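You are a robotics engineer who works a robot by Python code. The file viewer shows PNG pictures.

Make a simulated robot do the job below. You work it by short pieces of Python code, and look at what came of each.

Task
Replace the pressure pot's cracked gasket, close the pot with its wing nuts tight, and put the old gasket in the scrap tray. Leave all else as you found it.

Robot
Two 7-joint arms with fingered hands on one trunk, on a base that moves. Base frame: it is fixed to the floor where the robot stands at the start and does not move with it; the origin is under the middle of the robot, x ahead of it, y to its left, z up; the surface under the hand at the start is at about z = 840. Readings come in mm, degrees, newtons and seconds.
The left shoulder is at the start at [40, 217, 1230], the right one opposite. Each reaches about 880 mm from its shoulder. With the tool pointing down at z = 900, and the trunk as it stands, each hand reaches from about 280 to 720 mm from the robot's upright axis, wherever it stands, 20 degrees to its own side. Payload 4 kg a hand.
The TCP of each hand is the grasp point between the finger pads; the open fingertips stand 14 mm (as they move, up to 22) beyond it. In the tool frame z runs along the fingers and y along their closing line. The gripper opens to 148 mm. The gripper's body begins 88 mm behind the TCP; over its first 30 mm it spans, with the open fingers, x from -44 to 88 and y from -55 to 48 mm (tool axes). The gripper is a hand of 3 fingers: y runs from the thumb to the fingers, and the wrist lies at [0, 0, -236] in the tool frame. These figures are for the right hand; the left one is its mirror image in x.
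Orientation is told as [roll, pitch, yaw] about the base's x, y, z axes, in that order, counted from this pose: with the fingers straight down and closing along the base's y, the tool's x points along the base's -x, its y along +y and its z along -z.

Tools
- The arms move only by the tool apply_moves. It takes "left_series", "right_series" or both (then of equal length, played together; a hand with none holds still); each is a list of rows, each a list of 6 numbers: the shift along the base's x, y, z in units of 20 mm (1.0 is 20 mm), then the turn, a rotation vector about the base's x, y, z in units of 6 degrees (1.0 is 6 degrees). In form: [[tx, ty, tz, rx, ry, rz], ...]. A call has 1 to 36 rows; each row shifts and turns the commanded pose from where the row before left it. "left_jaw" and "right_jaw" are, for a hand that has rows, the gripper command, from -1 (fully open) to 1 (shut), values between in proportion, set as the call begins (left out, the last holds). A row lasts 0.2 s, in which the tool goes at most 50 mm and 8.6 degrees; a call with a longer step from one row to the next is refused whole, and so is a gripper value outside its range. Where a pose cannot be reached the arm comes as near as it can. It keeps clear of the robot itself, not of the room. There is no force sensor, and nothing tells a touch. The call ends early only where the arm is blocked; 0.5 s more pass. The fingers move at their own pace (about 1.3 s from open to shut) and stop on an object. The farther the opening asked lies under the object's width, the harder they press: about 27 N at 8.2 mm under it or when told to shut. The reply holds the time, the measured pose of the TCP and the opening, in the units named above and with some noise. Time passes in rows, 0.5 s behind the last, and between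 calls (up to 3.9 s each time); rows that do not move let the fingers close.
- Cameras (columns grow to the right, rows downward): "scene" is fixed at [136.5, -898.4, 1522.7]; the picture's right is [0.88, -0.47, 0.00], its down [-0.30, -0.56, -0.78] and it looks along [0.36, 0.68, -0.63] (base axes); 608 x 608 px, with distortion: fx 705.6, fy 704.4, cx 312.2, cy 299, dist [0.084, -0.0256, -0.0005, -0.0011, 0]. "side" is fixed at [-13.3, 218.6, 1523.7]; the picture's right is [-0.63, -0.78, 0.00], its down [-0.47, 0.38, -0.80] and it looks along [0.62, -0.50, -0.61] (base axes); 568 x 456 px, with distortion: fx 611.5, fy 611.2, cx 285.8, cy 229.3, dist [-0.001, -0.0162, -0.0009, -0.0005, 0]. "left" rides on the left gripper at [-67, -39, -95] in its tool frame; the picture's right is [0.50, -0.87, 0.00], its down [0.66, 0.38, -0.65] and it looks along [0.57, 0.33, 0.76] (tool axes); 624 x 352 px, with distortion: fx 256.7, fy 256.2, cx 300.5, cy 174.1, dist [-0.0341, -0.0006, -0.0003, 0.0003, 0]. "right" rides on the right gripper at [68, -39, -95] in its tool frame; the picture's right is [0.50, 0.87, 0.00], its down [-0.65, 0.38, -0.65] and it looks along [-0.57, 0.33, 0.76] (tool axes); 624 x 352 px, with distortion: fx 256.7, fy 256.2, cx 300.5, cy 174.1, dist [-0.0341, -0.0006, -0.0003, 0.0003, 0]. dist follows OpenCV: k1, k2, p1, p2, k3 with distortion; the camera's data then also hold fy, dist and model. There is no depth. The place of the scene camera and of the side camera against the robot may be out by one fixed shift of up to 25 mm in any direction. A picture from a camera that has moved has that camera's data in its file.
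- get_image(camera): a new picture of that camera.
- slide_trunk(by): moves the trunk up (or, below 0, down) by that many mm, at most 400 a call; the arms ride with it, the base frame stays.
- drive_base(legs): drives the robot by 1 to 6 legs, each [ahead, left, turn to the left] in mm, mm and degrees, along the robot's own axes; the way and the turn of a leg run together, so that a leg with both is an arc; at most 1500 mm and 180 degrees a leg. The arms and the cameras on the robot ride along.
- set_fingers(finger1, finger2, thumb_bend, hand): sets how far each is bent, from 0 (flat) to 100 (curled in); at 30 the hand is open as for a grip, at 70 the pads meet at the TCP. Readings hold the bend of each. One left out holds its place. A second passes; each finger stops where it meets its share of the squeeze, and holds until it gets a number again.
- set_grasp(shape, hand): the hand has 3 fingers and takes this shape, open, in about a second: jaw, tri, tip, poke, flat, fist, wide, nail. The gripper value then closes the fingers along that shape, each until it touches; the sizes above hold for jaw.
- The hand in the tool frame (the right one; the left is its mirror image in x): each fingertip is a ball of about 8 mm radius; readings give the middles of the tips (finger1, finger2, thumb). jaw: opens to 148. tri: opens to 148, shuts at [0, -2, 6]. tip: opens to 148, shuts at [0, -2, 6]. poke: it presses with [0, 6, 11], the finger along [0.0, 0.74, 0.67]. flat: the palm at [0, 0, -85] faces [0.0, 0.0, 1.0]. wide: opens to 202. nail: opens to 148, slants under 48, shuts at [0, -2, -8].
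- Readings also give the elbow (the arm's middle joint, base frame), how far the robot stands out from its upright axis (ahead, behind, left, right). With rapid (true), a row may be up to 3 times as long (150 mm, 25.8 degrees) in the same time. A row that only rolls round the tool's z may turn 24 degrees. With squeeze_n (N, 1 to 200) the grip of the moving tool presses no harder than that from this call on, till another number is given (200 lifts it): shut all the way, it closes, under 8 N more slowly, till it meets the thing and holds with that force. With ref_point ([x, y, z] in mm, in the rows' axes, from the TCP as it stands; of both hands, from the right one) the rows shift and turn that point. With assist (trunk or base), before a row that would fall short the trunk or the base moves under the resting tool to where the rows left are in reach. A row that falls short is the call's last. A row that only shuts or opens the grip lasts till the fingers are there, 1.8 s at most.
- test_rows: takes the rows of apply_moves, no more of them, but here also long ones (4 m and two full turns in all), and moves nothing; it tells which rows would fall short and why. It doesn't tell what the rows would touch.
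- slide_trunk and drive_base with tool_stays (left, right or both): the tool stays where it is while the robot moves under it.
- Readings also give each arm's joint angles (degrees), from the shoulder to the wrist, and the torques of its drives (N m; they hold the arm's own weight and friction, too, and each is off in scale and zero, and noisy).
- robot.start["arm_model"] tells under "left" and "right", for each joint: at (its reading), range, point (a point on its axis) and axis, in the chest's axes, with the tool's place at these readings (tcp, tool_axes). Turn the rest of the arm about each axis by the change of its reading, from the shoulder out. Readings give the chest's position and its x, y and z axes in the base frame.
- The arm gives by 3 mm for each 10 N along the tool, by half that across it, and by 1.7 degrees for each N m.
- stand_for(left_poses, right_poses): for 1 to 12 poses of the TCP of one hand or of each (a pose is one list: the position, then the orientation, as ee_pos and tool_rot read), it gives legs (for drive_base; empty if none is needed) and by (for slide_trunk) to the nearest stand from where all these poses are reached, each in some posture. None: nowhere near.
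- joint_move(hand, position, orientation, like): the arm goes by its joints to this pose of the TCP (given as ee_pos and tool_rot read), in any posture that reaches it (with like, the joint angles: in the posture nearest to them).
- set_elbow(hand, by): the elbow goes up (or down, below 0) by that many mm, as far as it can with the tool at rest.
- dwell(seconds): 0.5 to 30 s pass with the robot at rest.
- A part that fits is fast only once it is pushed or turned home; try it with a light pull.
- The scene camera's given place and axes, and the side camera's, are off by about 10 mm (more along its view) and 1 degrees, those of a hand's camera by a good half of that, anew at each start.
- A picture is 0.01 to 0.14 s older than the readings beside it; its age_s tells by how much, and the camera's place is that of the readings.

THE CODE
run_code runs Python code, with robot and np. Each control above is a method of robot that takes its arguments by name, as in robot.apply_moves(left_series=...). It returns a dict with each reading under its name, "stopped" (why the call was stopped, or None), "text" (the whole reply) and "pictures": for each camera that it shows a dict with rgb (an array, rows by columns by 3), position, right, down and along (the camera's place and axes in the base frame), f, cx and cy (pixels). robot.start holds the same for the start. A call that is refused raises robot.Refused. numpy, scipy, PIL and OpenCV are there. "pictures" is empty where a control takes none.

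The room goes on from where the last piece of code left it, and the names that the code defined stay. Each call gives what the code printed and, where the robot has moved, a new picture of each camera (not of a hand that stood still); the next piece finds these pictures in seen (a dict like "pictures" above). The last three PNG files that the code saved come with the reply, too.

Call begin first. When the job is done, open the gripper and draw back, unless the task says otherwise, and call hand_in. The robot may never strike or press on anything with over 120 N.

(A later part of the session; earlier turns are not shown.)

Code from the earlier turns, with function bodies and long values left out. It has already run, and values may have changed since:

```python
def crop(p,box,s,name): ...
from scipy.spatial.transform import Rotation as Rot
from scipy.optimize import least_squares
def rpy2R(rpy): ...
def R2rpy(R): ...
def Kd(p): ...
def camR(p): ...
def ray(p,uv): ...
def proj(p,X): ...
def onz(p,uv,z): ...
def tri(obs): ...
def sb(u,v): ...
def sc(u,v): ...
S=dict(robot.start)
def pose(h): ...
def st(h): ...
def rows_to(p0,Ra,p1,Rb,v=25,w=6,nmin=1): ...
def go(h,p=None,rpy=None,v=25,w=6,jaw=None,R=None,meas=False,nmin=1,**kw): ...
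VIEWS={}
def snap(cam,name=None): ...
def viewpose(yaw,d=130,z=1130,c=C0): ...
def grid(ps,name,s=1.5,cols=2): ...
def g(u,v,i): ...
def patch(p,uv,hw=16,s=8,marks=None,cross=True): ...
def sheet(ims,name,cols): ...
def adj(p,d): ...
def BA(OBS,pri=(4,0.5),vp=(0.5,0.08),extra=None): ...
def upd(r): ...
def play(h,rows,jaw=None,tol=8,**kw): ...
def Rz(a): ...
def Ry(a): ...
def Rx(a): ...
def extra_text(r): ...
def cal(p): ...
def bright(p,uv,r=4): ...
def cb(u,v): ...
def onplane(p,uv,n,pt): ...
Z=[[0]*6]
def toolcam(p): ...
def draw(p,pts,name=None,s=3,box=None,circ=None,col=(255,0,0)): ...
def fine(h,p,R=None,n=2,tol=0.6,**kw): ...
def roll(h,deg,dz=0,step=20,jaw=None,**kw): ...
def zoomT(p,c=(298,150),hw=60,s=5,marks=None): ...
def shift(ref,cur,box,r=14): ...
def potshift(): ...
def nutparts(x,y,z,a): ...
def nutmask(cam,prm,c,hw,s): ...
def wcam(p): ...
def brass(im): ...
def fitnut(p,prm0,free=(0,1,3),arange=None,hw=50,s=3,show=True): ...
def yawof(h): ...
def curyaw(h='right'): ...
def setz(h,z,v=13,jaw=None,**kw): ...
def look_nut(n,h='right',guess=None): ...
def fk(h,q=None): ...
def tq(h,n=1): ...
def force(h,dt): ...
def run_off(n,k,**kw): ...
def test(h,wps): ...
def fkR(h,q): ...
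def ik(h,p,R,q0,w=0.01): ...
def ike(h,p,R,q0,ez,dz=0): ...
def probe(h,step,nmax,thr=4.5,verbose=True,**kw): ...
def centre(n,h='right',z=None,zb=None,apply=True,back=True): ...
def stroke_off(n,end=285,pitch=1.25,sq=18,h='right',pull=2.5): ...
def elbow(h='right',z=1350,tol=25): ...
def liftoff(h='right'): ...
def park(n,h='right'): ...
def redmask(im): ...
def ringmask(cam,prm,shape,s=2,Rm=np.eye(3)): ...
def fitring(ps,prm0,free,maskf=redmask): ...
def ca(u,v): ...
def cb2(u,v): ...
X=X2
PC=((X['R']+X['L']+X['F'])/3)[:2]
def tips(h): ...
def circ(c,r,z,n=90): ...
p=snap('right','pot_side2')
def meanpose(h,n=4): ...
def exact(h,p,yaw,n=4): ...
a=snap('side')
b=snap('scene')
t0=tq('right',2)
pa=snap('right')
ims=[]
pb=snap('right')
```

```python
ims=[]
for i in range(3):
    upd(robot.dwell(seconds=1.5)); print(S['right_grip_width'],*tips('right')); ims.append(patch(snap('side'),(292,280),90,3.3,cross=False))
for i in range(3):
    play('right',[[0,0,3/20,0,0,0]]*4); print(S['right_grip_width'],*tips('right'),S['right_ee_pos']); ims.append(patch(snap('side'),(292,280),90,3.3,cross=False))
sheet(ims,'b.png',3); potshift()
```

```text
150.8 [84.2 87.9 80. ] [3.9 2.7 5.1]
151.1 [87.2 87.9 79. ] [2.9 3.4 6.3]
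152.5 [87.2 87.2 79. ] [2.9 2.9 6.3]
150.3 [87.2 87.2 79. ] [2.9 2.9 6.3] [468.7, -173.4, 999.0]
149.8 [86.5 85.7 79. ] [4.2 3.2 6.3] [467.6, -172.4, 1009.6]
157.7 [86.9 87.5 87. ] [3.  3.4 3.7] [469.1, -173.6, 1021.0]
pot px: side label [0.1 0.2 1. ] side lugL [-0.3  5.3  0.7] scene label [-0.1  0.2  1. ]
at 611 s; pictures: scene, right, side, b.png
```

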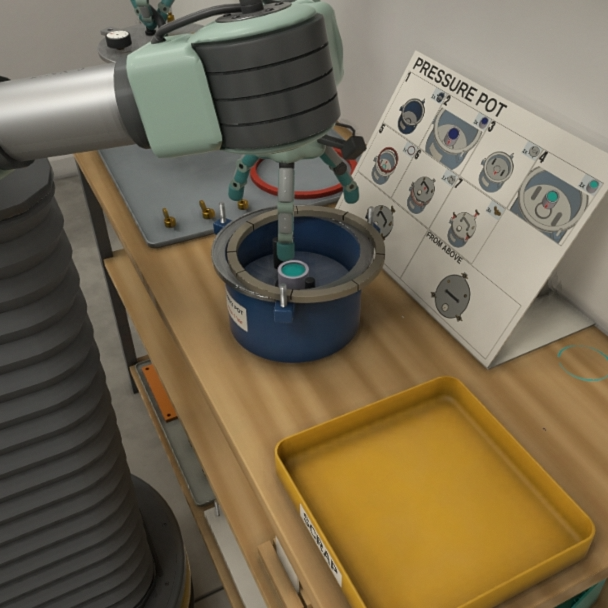

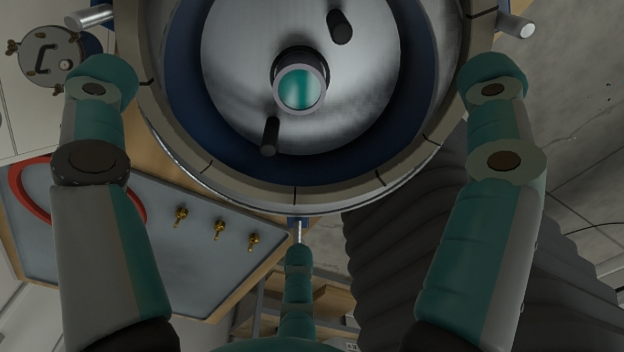

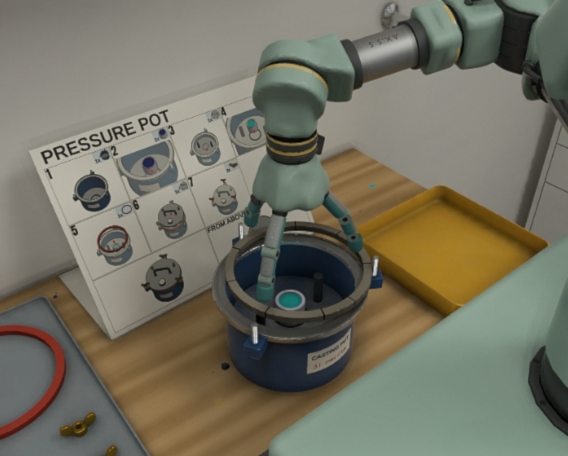

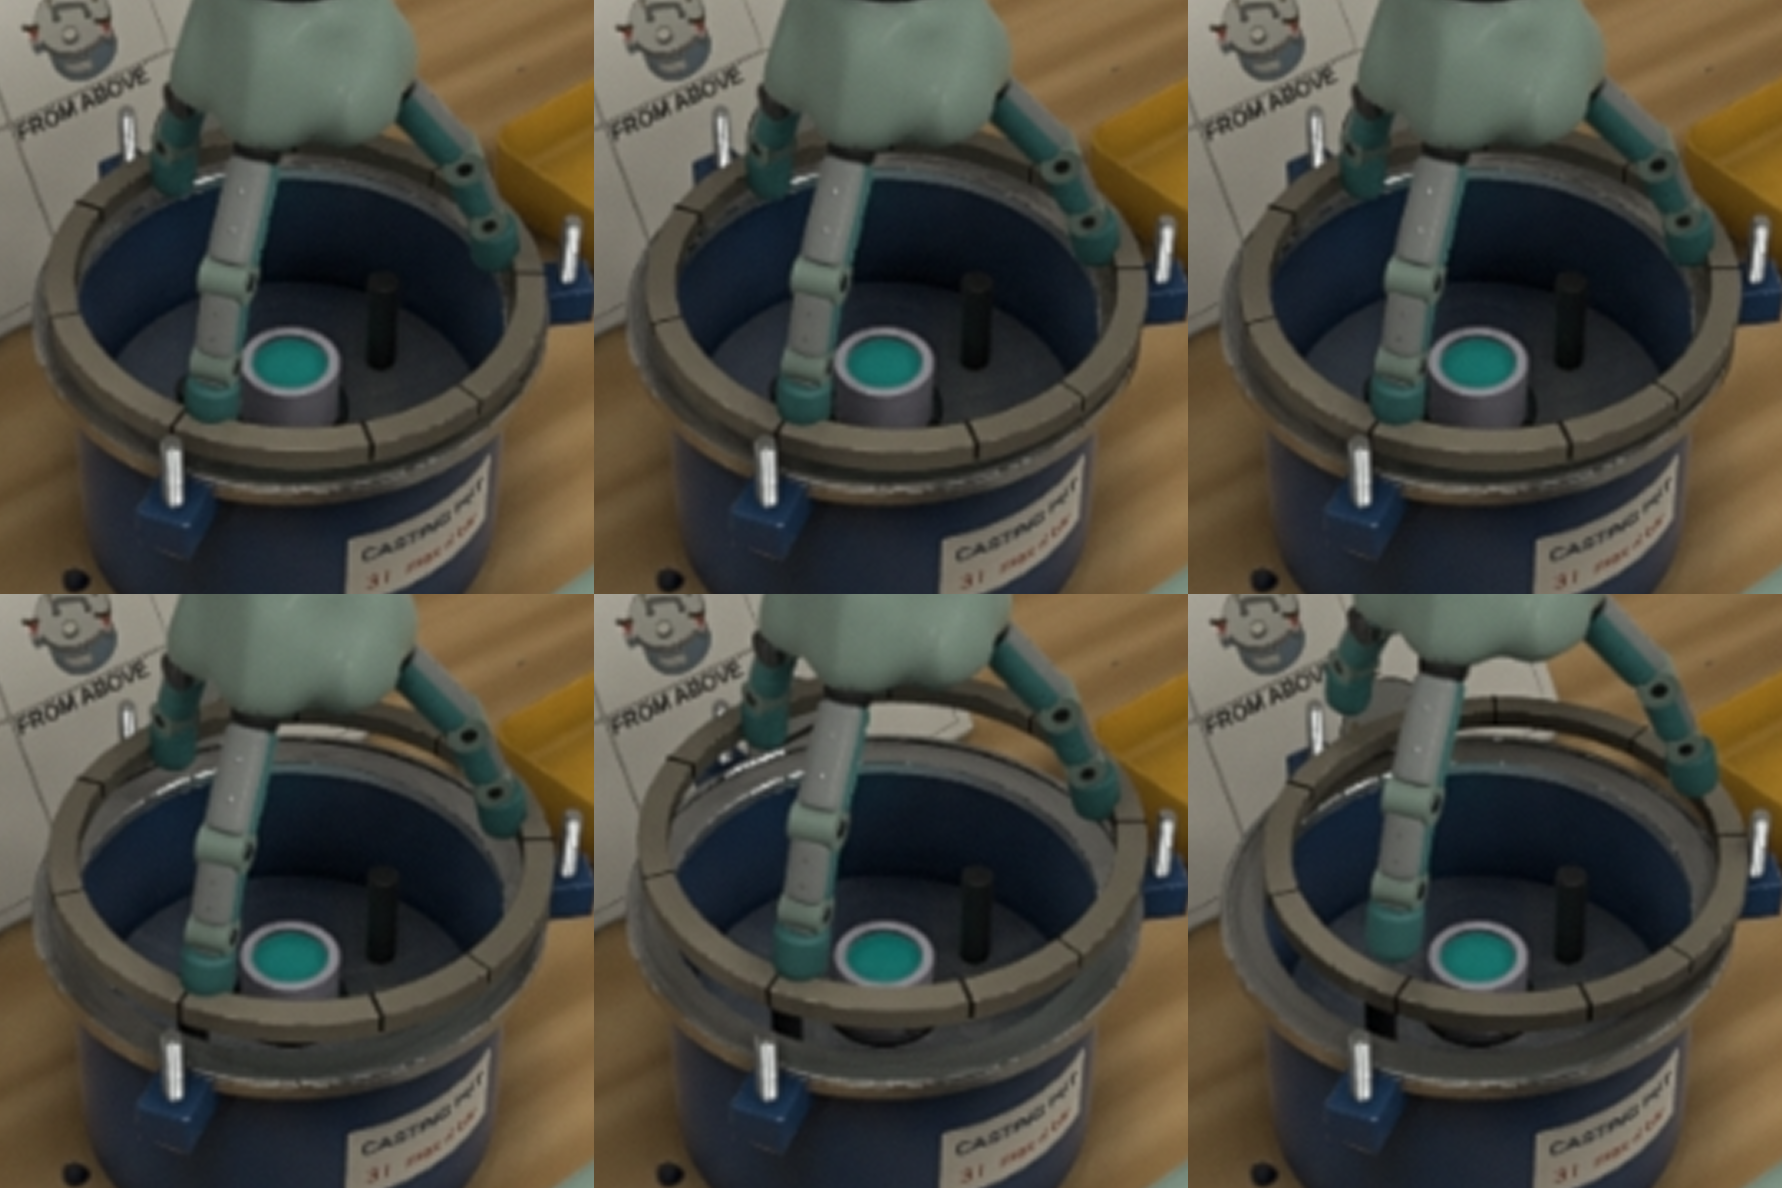

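```python
go('right',[470,-175,1110],[0,0,90],v=20)
upd(robot.set_grasp(shape='jaw',hand='right'))
go('right',[460,-175,1100],R=Ry(-38)@rpy2R([0,0,150]),w=8); upd(robot.dwell(seconds=0.5)); st('right'); p=snap('right','top3')
crop(p,(160,0,450,290),4.5,'a.png')
go('right',[460,-300,1120],[0,0,90],w=8)
go('right',[470,-360,1050],R=Rx(25)@rpy2R([0,0,60]),w=8); upd(robot.dwell(seconds=0.5)); p=snap('right','pot_side3'); crop(p,(160,60,440,220),6,'b.png')
```

```text
right t 615.7 pos [458.9, -174.0, 1099.0] rot [-21.2, 32.3, 144.0] w 147.1 q [123.9, 41.5, -117.2, 142.4, -142.9, 89.2, 18.9] tq [16.04, -1.85, 4.1, -2.22, -0.66, -0.17, 0.04]
at 620 s; pictures: scene, right, side, a.png, b.png
```

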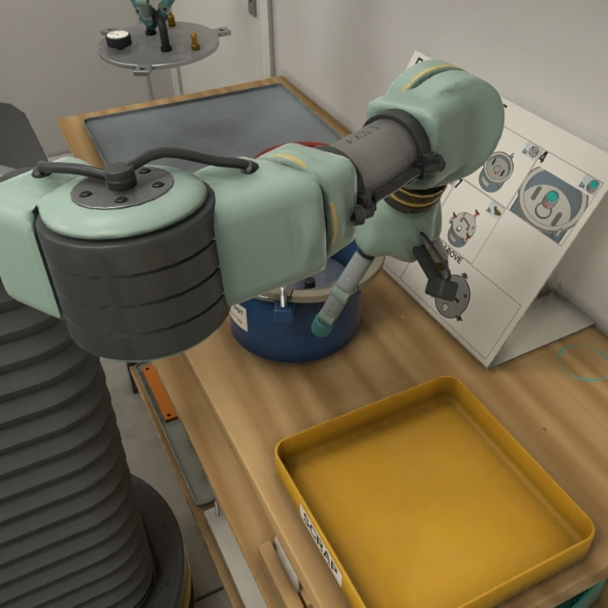

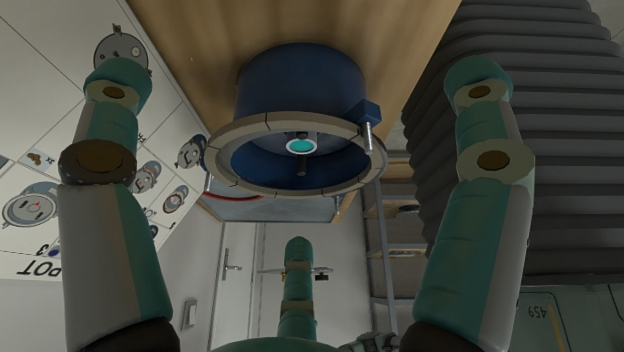

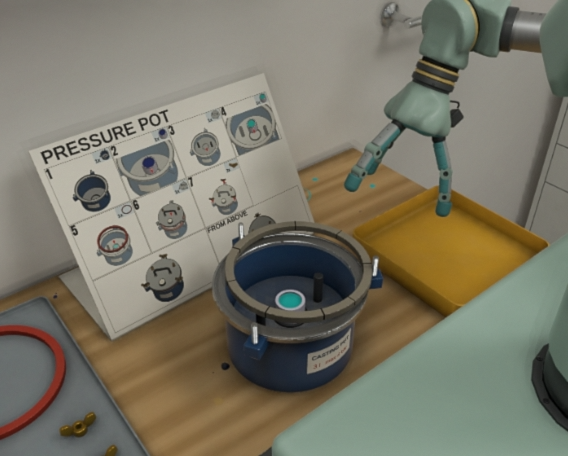

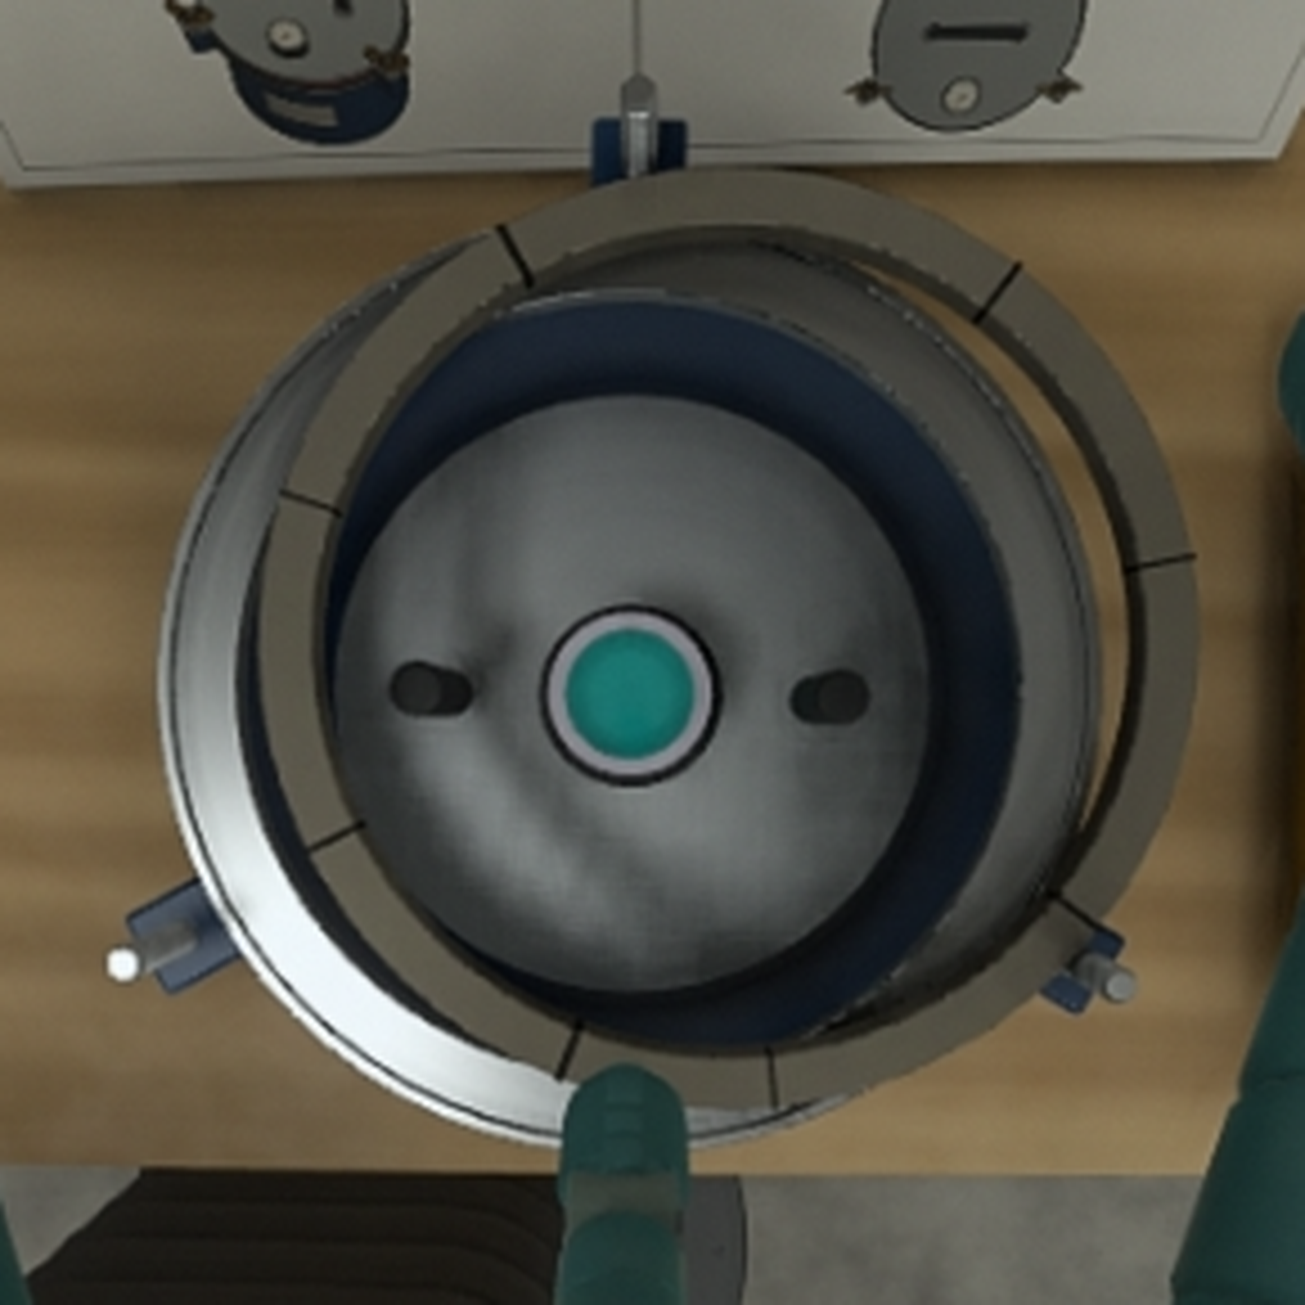

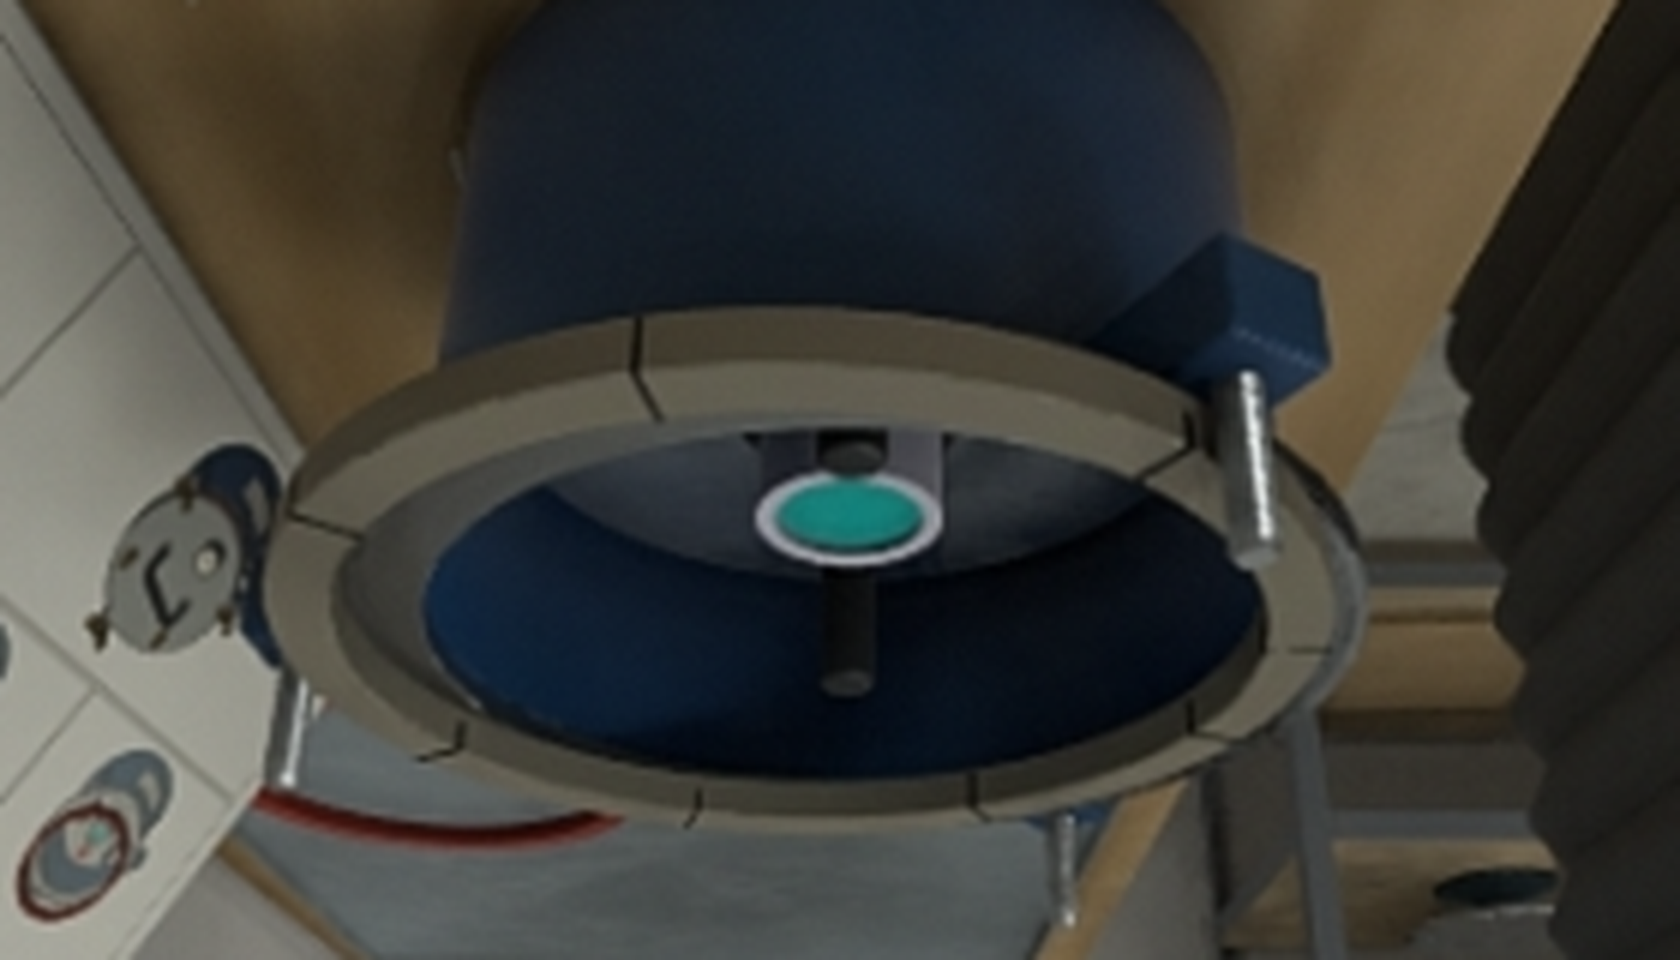

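```python
A=wcam(VIEWS['top3']);B=wcam(VIEWS['pot_side3'])
fa=lambda u,v:(160+(u+.5)/4.5-.5,(v+.5)/4.5-.5); fb=lambda u,v:(160+(u+.5)/6-.5,60+(v+.5)/6-.5)
pts=[]
for nm,a,b,r in [('Ao',(1195,556),(634,371),102),('Ai',(1140,567),(661,420),90),('Bo',(1019,264),(288,516),102),('Bi',(985,312),(361,538),90),('Ho',(1108,930),(1192,447),102),('Hi',(1058,897),(1145,477),90),('Ci',(527,277),(460,745),90),('Di',(330,509),(698,812),90),('Ei',(357,826),(973,805),90),('Fi',(581,1025),(1192,735),90)]:
    x,e=tri([(A,fa(*a)),(B,fb(*b))]); print(nm,x,e); pts.append((*x,r))
pts=np.array(pts); s=least_squares(lambda c:np.hypot(pts[:,0]-c[0],pts[:,1]-c[1])-pts[:,3],[479,-193]); print(s.x,s.fun); GO=s.x
print('bottom',onplane(B,fb(638,317),[0,1,0],pts[0,:3]))
for nm,a,b in [('R',(1120,986),(1260,557)),('F',(637,87),(286,783)),('L',(123,964),(1068,922))]: print(nm,tri([(A,fa(*a)),(B,fb(*b))]),X[nm])
for uv in [(160,690),(174,690),(238,690)]: x=onz(A,fa(*uv),966.5); print('rim',np.linalg.norm(x[:2]-PC))
```

```text
Ao [ 497.9 -295.9  977.3] [0.4 0.4]
Ai [ 495.5 -283.9  977.4] [0.4 0.4]
Bo [ 559.7 -257.   977.6] [0.5 0.5]
Bi [ 549.6 -249.8  977.7] [0.6 0.6]
Ho [ 416.8 -278.1  978.7] [0.4 0.4]
Hi [ 422.9 -267.7  977.3] [0.6 0.6]
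Ci [ 556.8 -152.1  976.2] [0.1 0.1]
Di [ 507.2 -109.7  977.4] [0.1 0.1]
Ei [ 438.8 -114.8  977.3] [0.1 0.1]
Fi [ 394.9 -163.6  978.5] [0.5 0.5]
[ 478.1 -195.8] [ 0.  -0.2 -0.  -0.4  0.6  0.6  0.   0.8  0.  -0.8]
bottom [ 498.3 -295.9  968.1]
R (array([ 407.9, -274.2,  995.2]), array([0., 0.])) [ 408.4 -274.   995.1]
F (array([ 586.5, -175.5,  994.3]), array([0.6, 0.6])) [ 587.  -175.5  994.6]
L (array([411.3, -70.4, 994.9]), array([0.6, 0.6])) [412.2 -69.9 994.1]
rim 105.63014028051346
rim 102.41015617120559
rim 87.73830553015134
at 620 s; pictures: none, as the robot has not moved
```

```python
al=np.radians(115); u=np.array([np.cos(al),np.sin(al)]); GP=GO+(96+4)*u; print(GP)
go('right',[465,-300,1100],[0,0,60],w=8); go('right',[*GP,1080],[0,0,25],w=8); elbow('right',1350)
upd(robot.set_grasp(shape='nail',hand='right')); play('right',Z,jaw=1-2*42/148); print(S['right_grip_width'],S['right_fingertips'])
go('right',[*GP,992],[0,0,25],v=15); print(exact('right',[*GP,992],25)); m=meanpose('right',3); print(m)
pa=snap('right')
play('right',[[0,0,(973-m[2])/4/20,0,0,0]]*4)
out=probe('right',-1.2,9,thr=3); pb=snap('right')
sheet([patch(pa,(298,160),90,5,cross=False),patch(pb,(298,160),90,5,cross=False)],'a.png',2)
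```

```text
[ 435.8 -105.2]
40.9 [[24.6, 14.8, -8.2], [-24.4, 14.0, -8.4], [0.7, -29.1, -7.9]]
(array([-0.1, -0.9,  1.2]), array([ 0.3, -0.1, -0.3]))
[ 435.8 -104.7  991.4    0.2   -0.1   24.7]
[[972.3 971.   -0.5   0.4   1. ]
 [971.1 970.1  -0.2   0.1   0.6]
 [969.9 967.8  -0.3   0.2   0.4]
 [968.7 966.    0.   -0.2   1.1]
 [967.5 966.3  -0.    0.2   0.4]
 [966.3 964.7  -0.3  -0.3   1.7]
 [965.1 964.6  -0.8   0.3   3.3]]
at 641 s; pictures: scene, right, side, a.png
```

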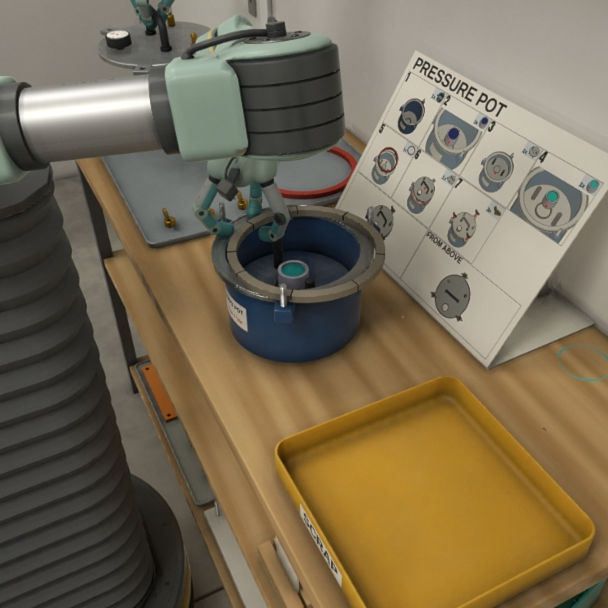

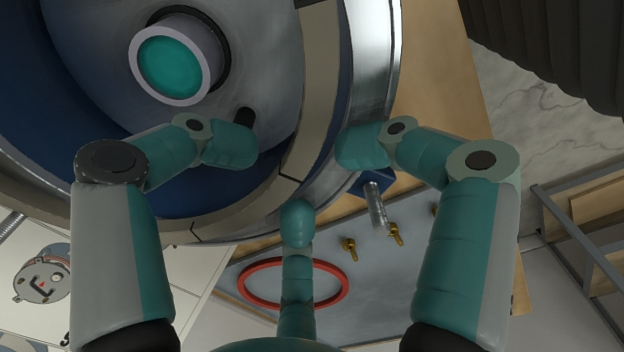

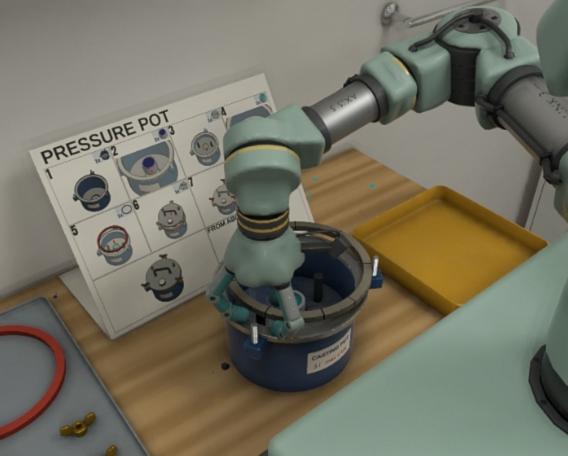

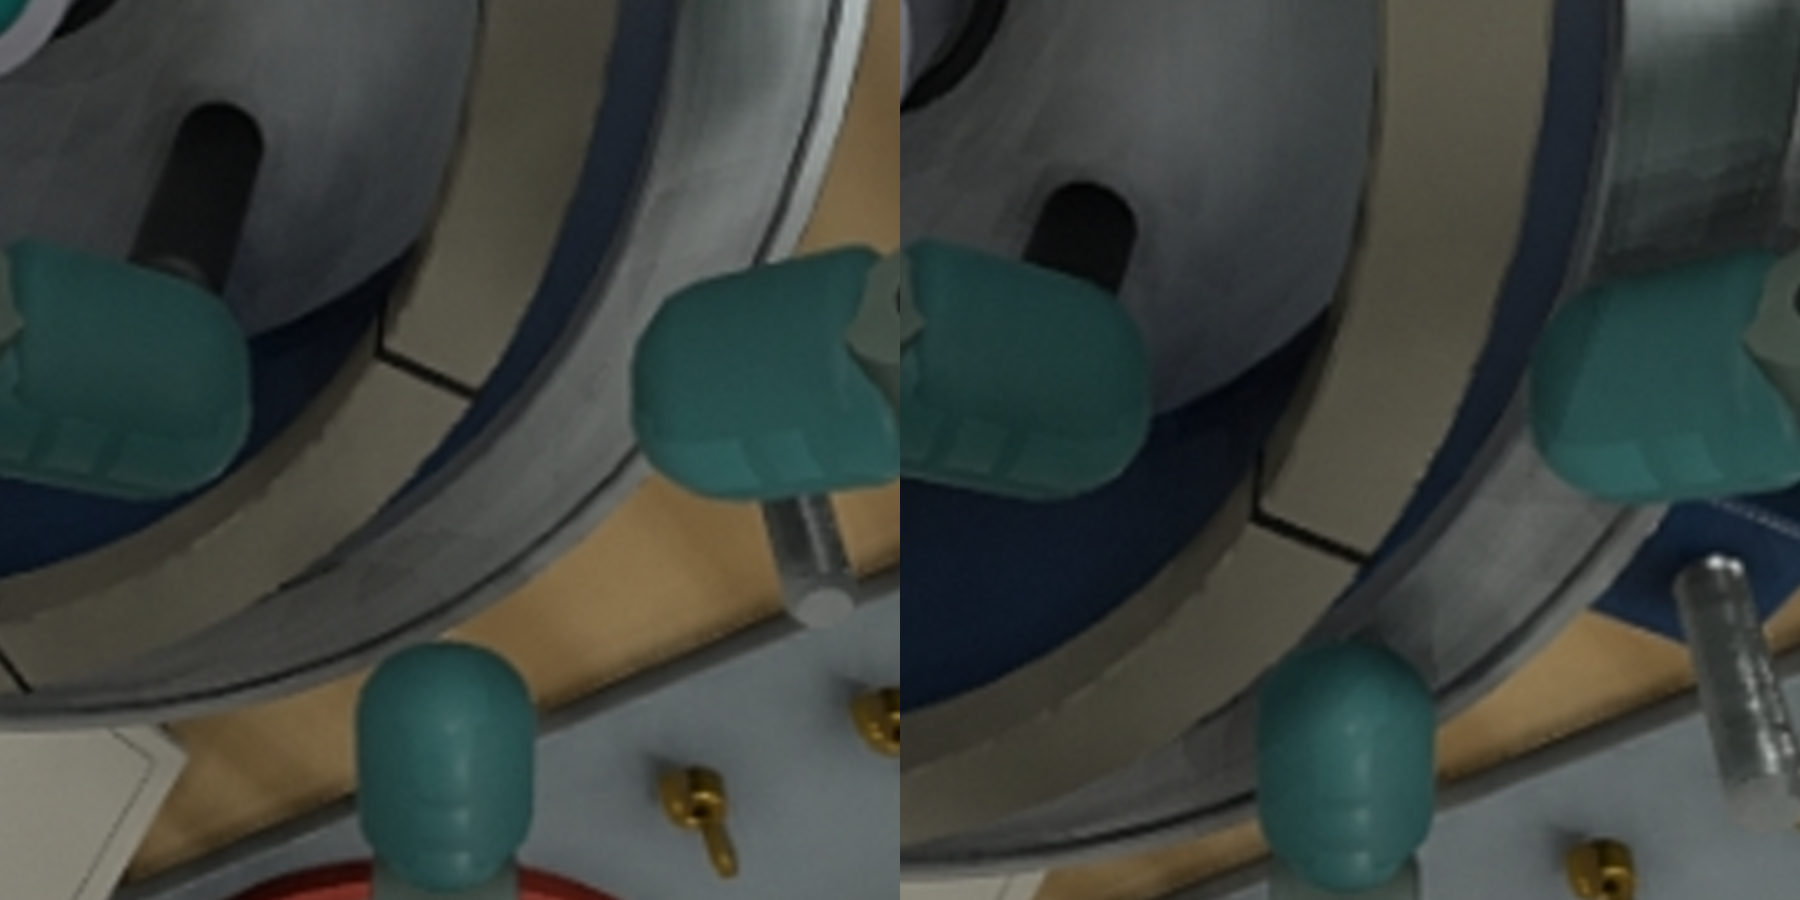

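```python
play('right',[[0,0,1.8/20,0,0,0]]); t0=tq('right',2)
play('right',Z,jaw=1,squeeze_n=8); play('right',Z*3); print(S['right_grip_width'],S['right_fingertips'],force('right',tq('right')-t0)); pa=snap('right')
play('right',Z*4,jaw=1,squeeze_n=20); print(S['right_grip_width'],S['right_fingertips'],force('right',tq('right')-t0)); pb=snap('right'); s1=snap('side')
play('right',[[0,0,2/20,0,0,0]]*5); print(S['right_grip_width'],S['right_fingertips'],force('right',tq('right')-t0)); pc=snap('right'); s2=snap('side')
upd(robot.dwell(seconds=4)); s3=snap('side')
sheet([patch(p,(298,160),90,3.3,cross=False) for p in (pa,pb,pc)]+[patch(p,(295,280),90,3.3,cross=False) for p in (s1,s2,s3)],'a.png',3)
```

```text
11.9 [[9.9, 6.5, -8.7], [-10.4, 5.8, -8.7], [0.2, -14.9, -9.2]] [-0.   0.5 -1.   0. ]
10.3 [[8.0, 5.2, -9.5], [-7.8, 5.5, -10.2], [0.2, -14.9, -9.2]] [ 0.9  1.4 -0.8 -0. ]
10.3 [[8.0, 5.2, -9.5], [-7.9, 5.1, -10.0], [0.2, -14.9, -9.2]] [ 1.2  2.5 -2.8 -0. ]
at 651 s; pictures: scene, right, side, a.png
```

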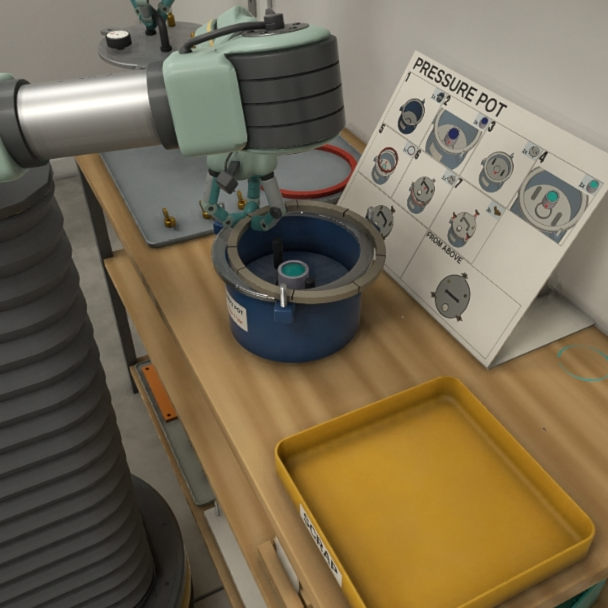

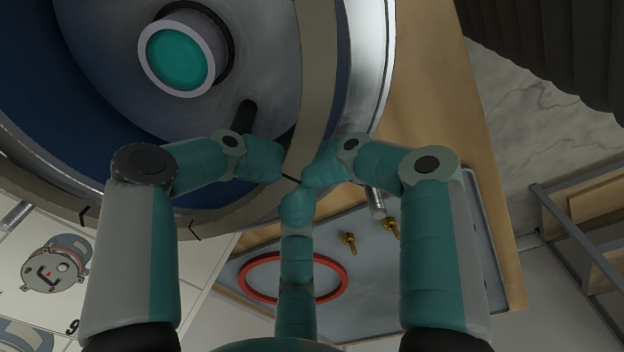

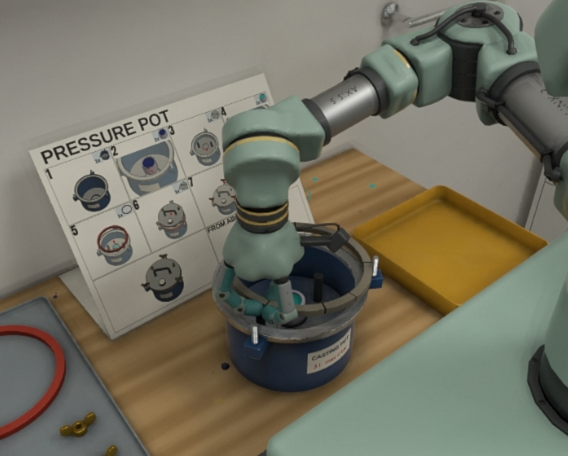

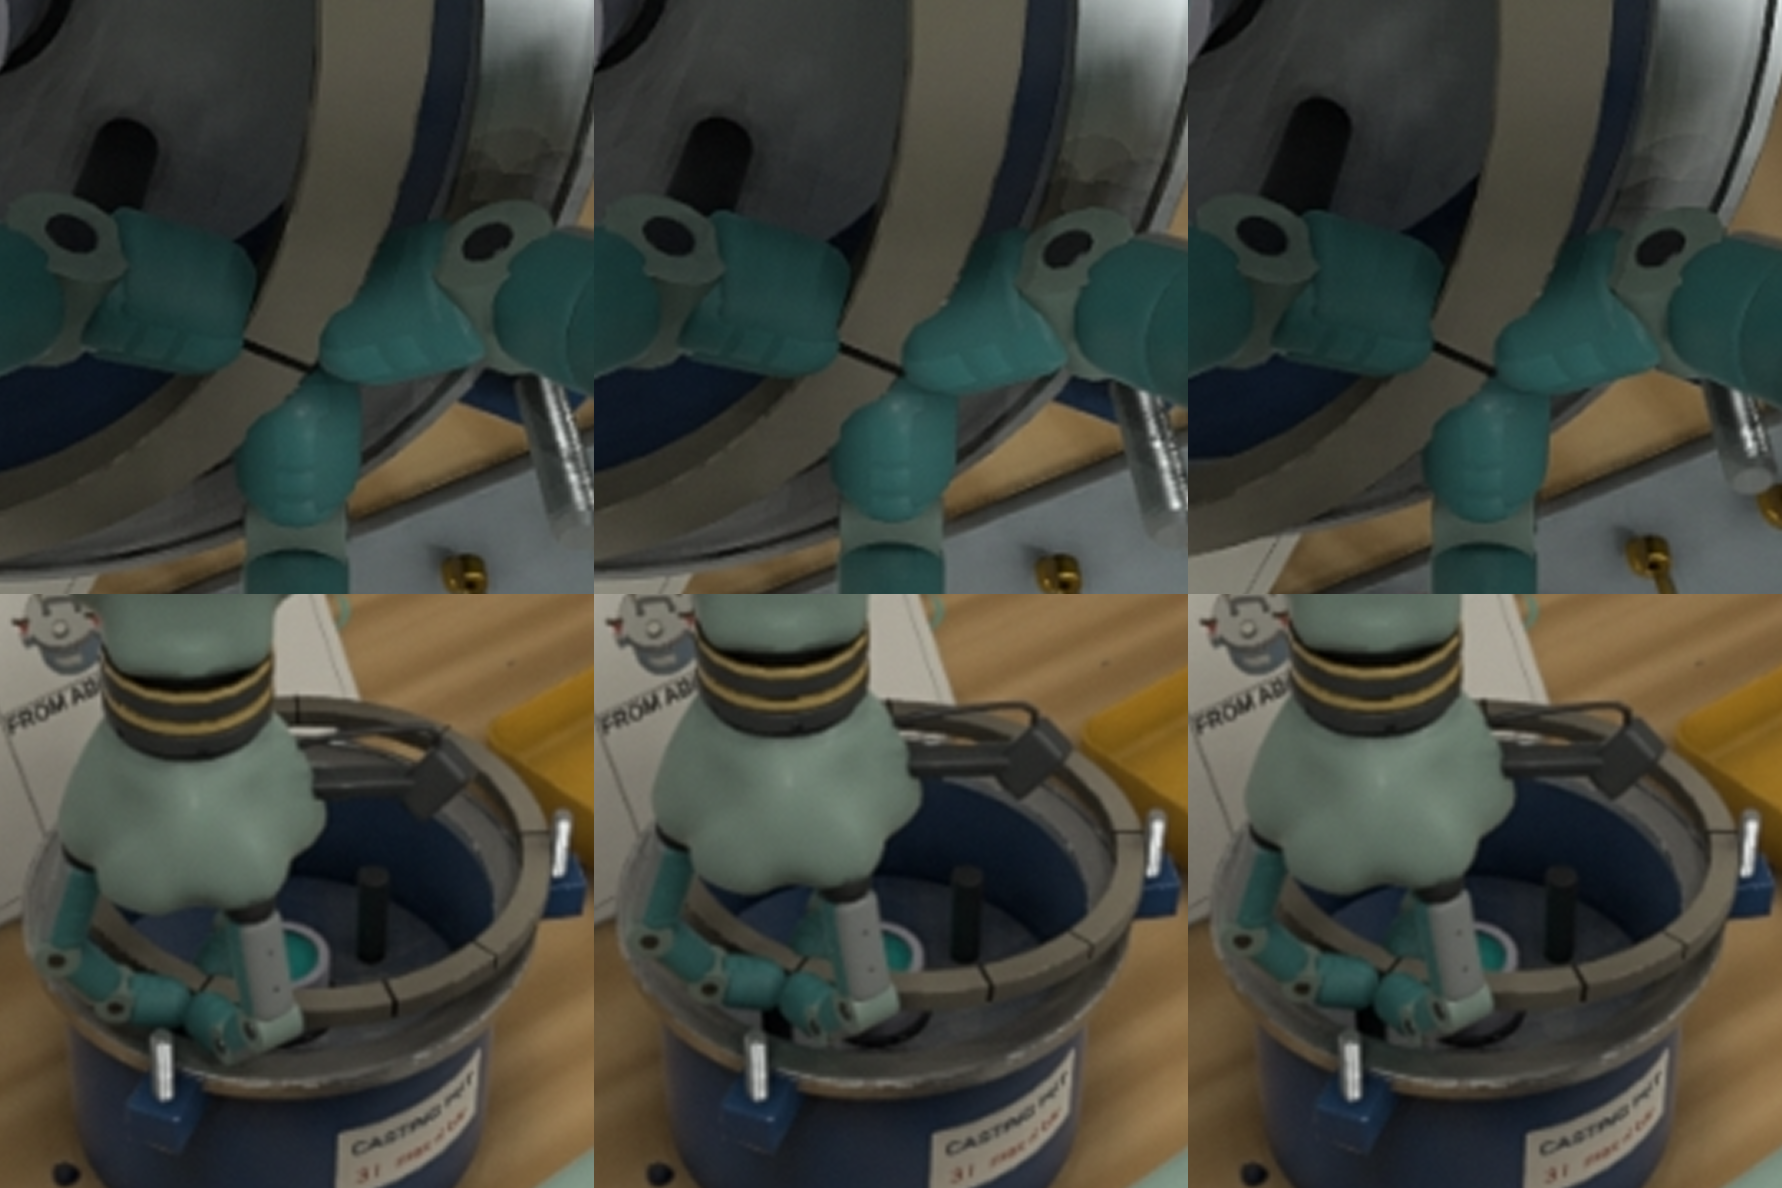

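```python
play('right',[[u[0]*2/20,u[1]*2/20,0,0,0,0]]*4); print(force('right',tq('right',2)-t0)); s1=snap('side'); c1=snap('scene')
play('right',[[0,0,2/20,0,0,0]]*5); print(S['right_grip_width'],S['right_fingertips'],force('right',tq('right',2)-t0)); s2=snap('side'); c2=snap('scene')
upd(robot.dwell(seconds=3)); s3=snap('side'); c3=snap('scene')
sheet([patch(p,(297,245),95,3.2,cross=False) for p in (c1,c2,c3)]+[patch(p,(295,280),95,3.2,cross=False) for p in (s1,s2,s3)],'a.png',3)
```

```text
[ 2.5 -2.3 -0.8  0. ]
10.3 [[9.1, 3.5, -10.3], [-9.0, 3.1, -9.7], [0.6, -14.7, -9.2]] [ 4.8 -3.1 -2.2 -0. ]
at 657 s; pictures: scene, right, side, a.png
```

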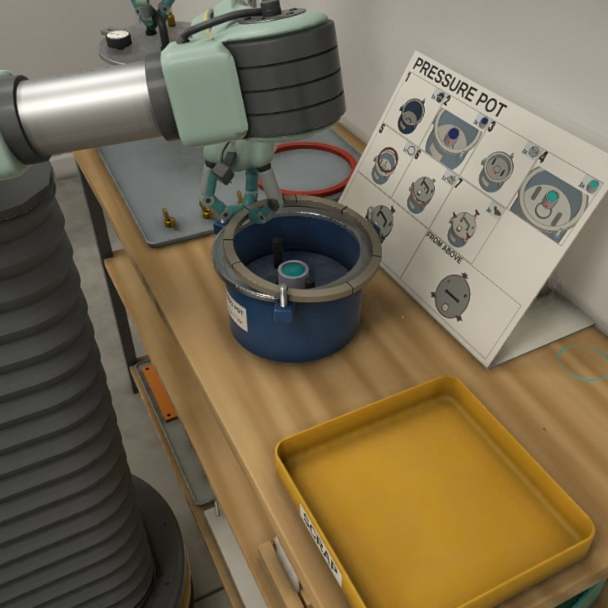

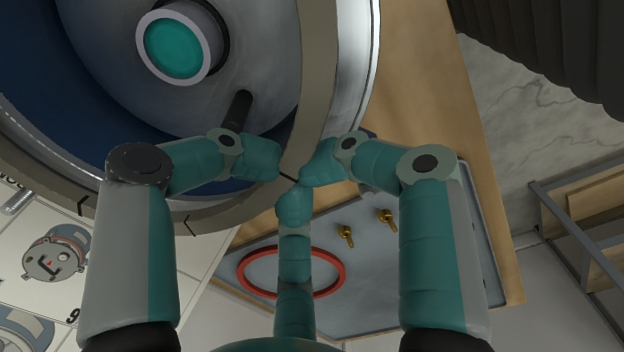

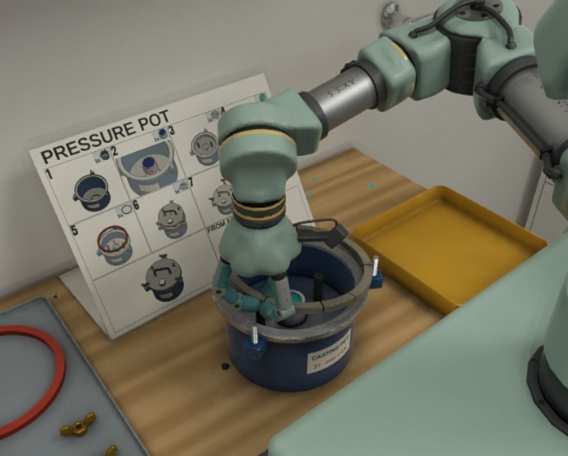

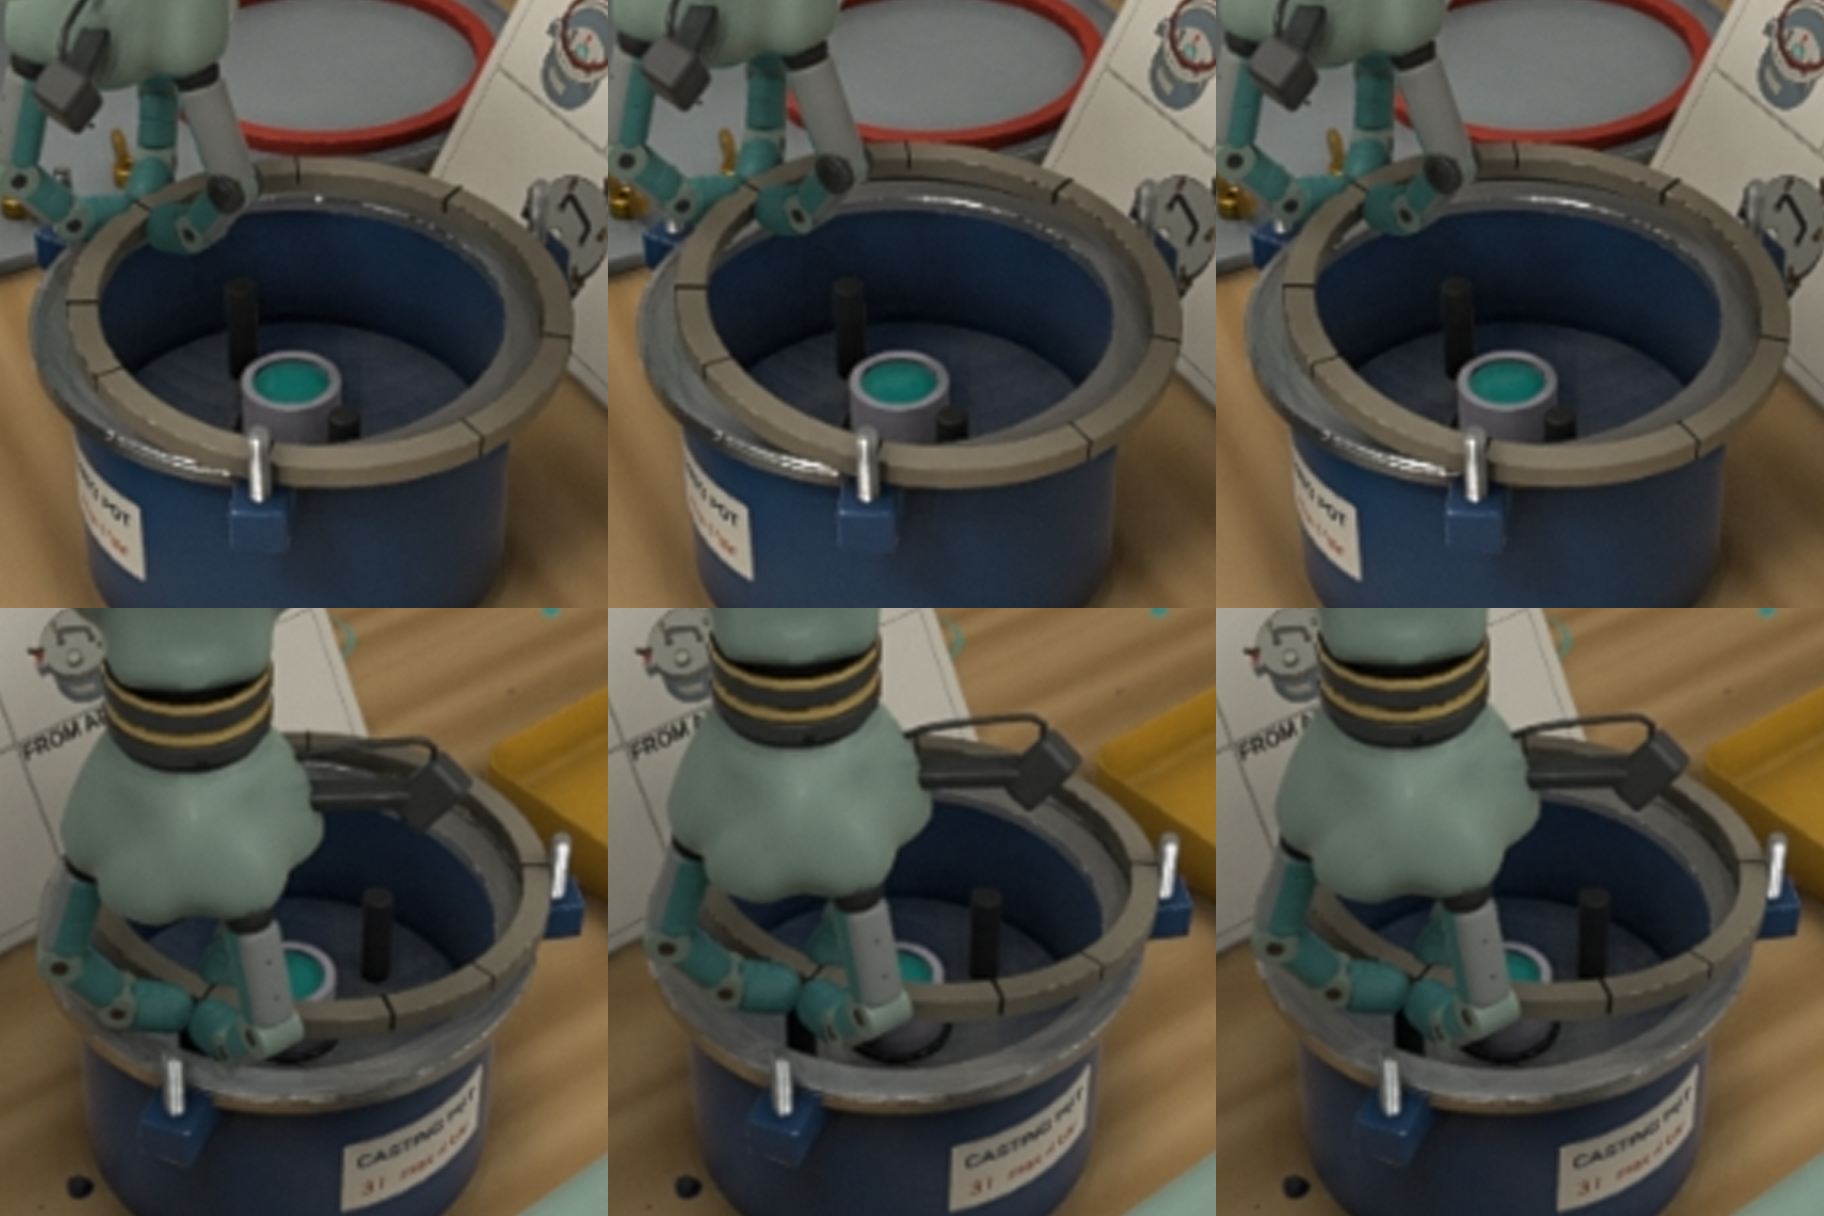

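```python
play('right',[[-u[0]*1.5/20,-u[1]*1.5/20,0,0,0,0]]*3,jaw=1,squeeze_n=35); play('right',Z*3); print(S['right_grip_width'],S['right_fingertips'],force('right',tq('right',2)-t0))
ax=np.array([-u[1],u[0],0]); cs=[];ss=[]
for i in range(3):
    play('right',[[0,0,0,*(ax*1/6)]]*4); print(S['right_tool_rot'],S['right_grip_width'],S['right_fingertips'],force('right',tq('right',2)-t0)); cs.append(snap('scene')); ss.append(snap('side'))
sheet([patch(p,(297,245),95,3.2,cross=False) for p in cs]+[patch(p,(295,280),95,3.2,cross=False) for p in ss],'a.png',3)
```

```text
8.5 [[8.2, 3.0, -9.9], [-8.5, 3.8, -9.8], [-0.2, -14.5, -10.4]] [-0.2  0.5 -1.4 -0. ]
[-3.8, -0.1, 24.9] 8.5 [[8.2, 3.0, -9.9], [-8.5, 3.8, -9.8], [-0.2, -14.5, -10.4]] [ 0.   2.8 -1.5  0. ]
[-7.8, 0.0, 25.1] 8.4 [[8.2, 3.0, -9.9], [-8.7, 3.4, -9.8], [-0.2, -15.0, -9.0]] [-0.6  1.9 -1.1  0.1]
[-11.8, -0.1, 25.1] 8.5 [[8.2, 3.0, -9.9], [-8.3, 4.0, -9.7], [0.0, -14.9, -10.3]] [-0.7  1.5 -1.4 -0. ]
at 664 s; pictures: scene, right, side, a.png
```

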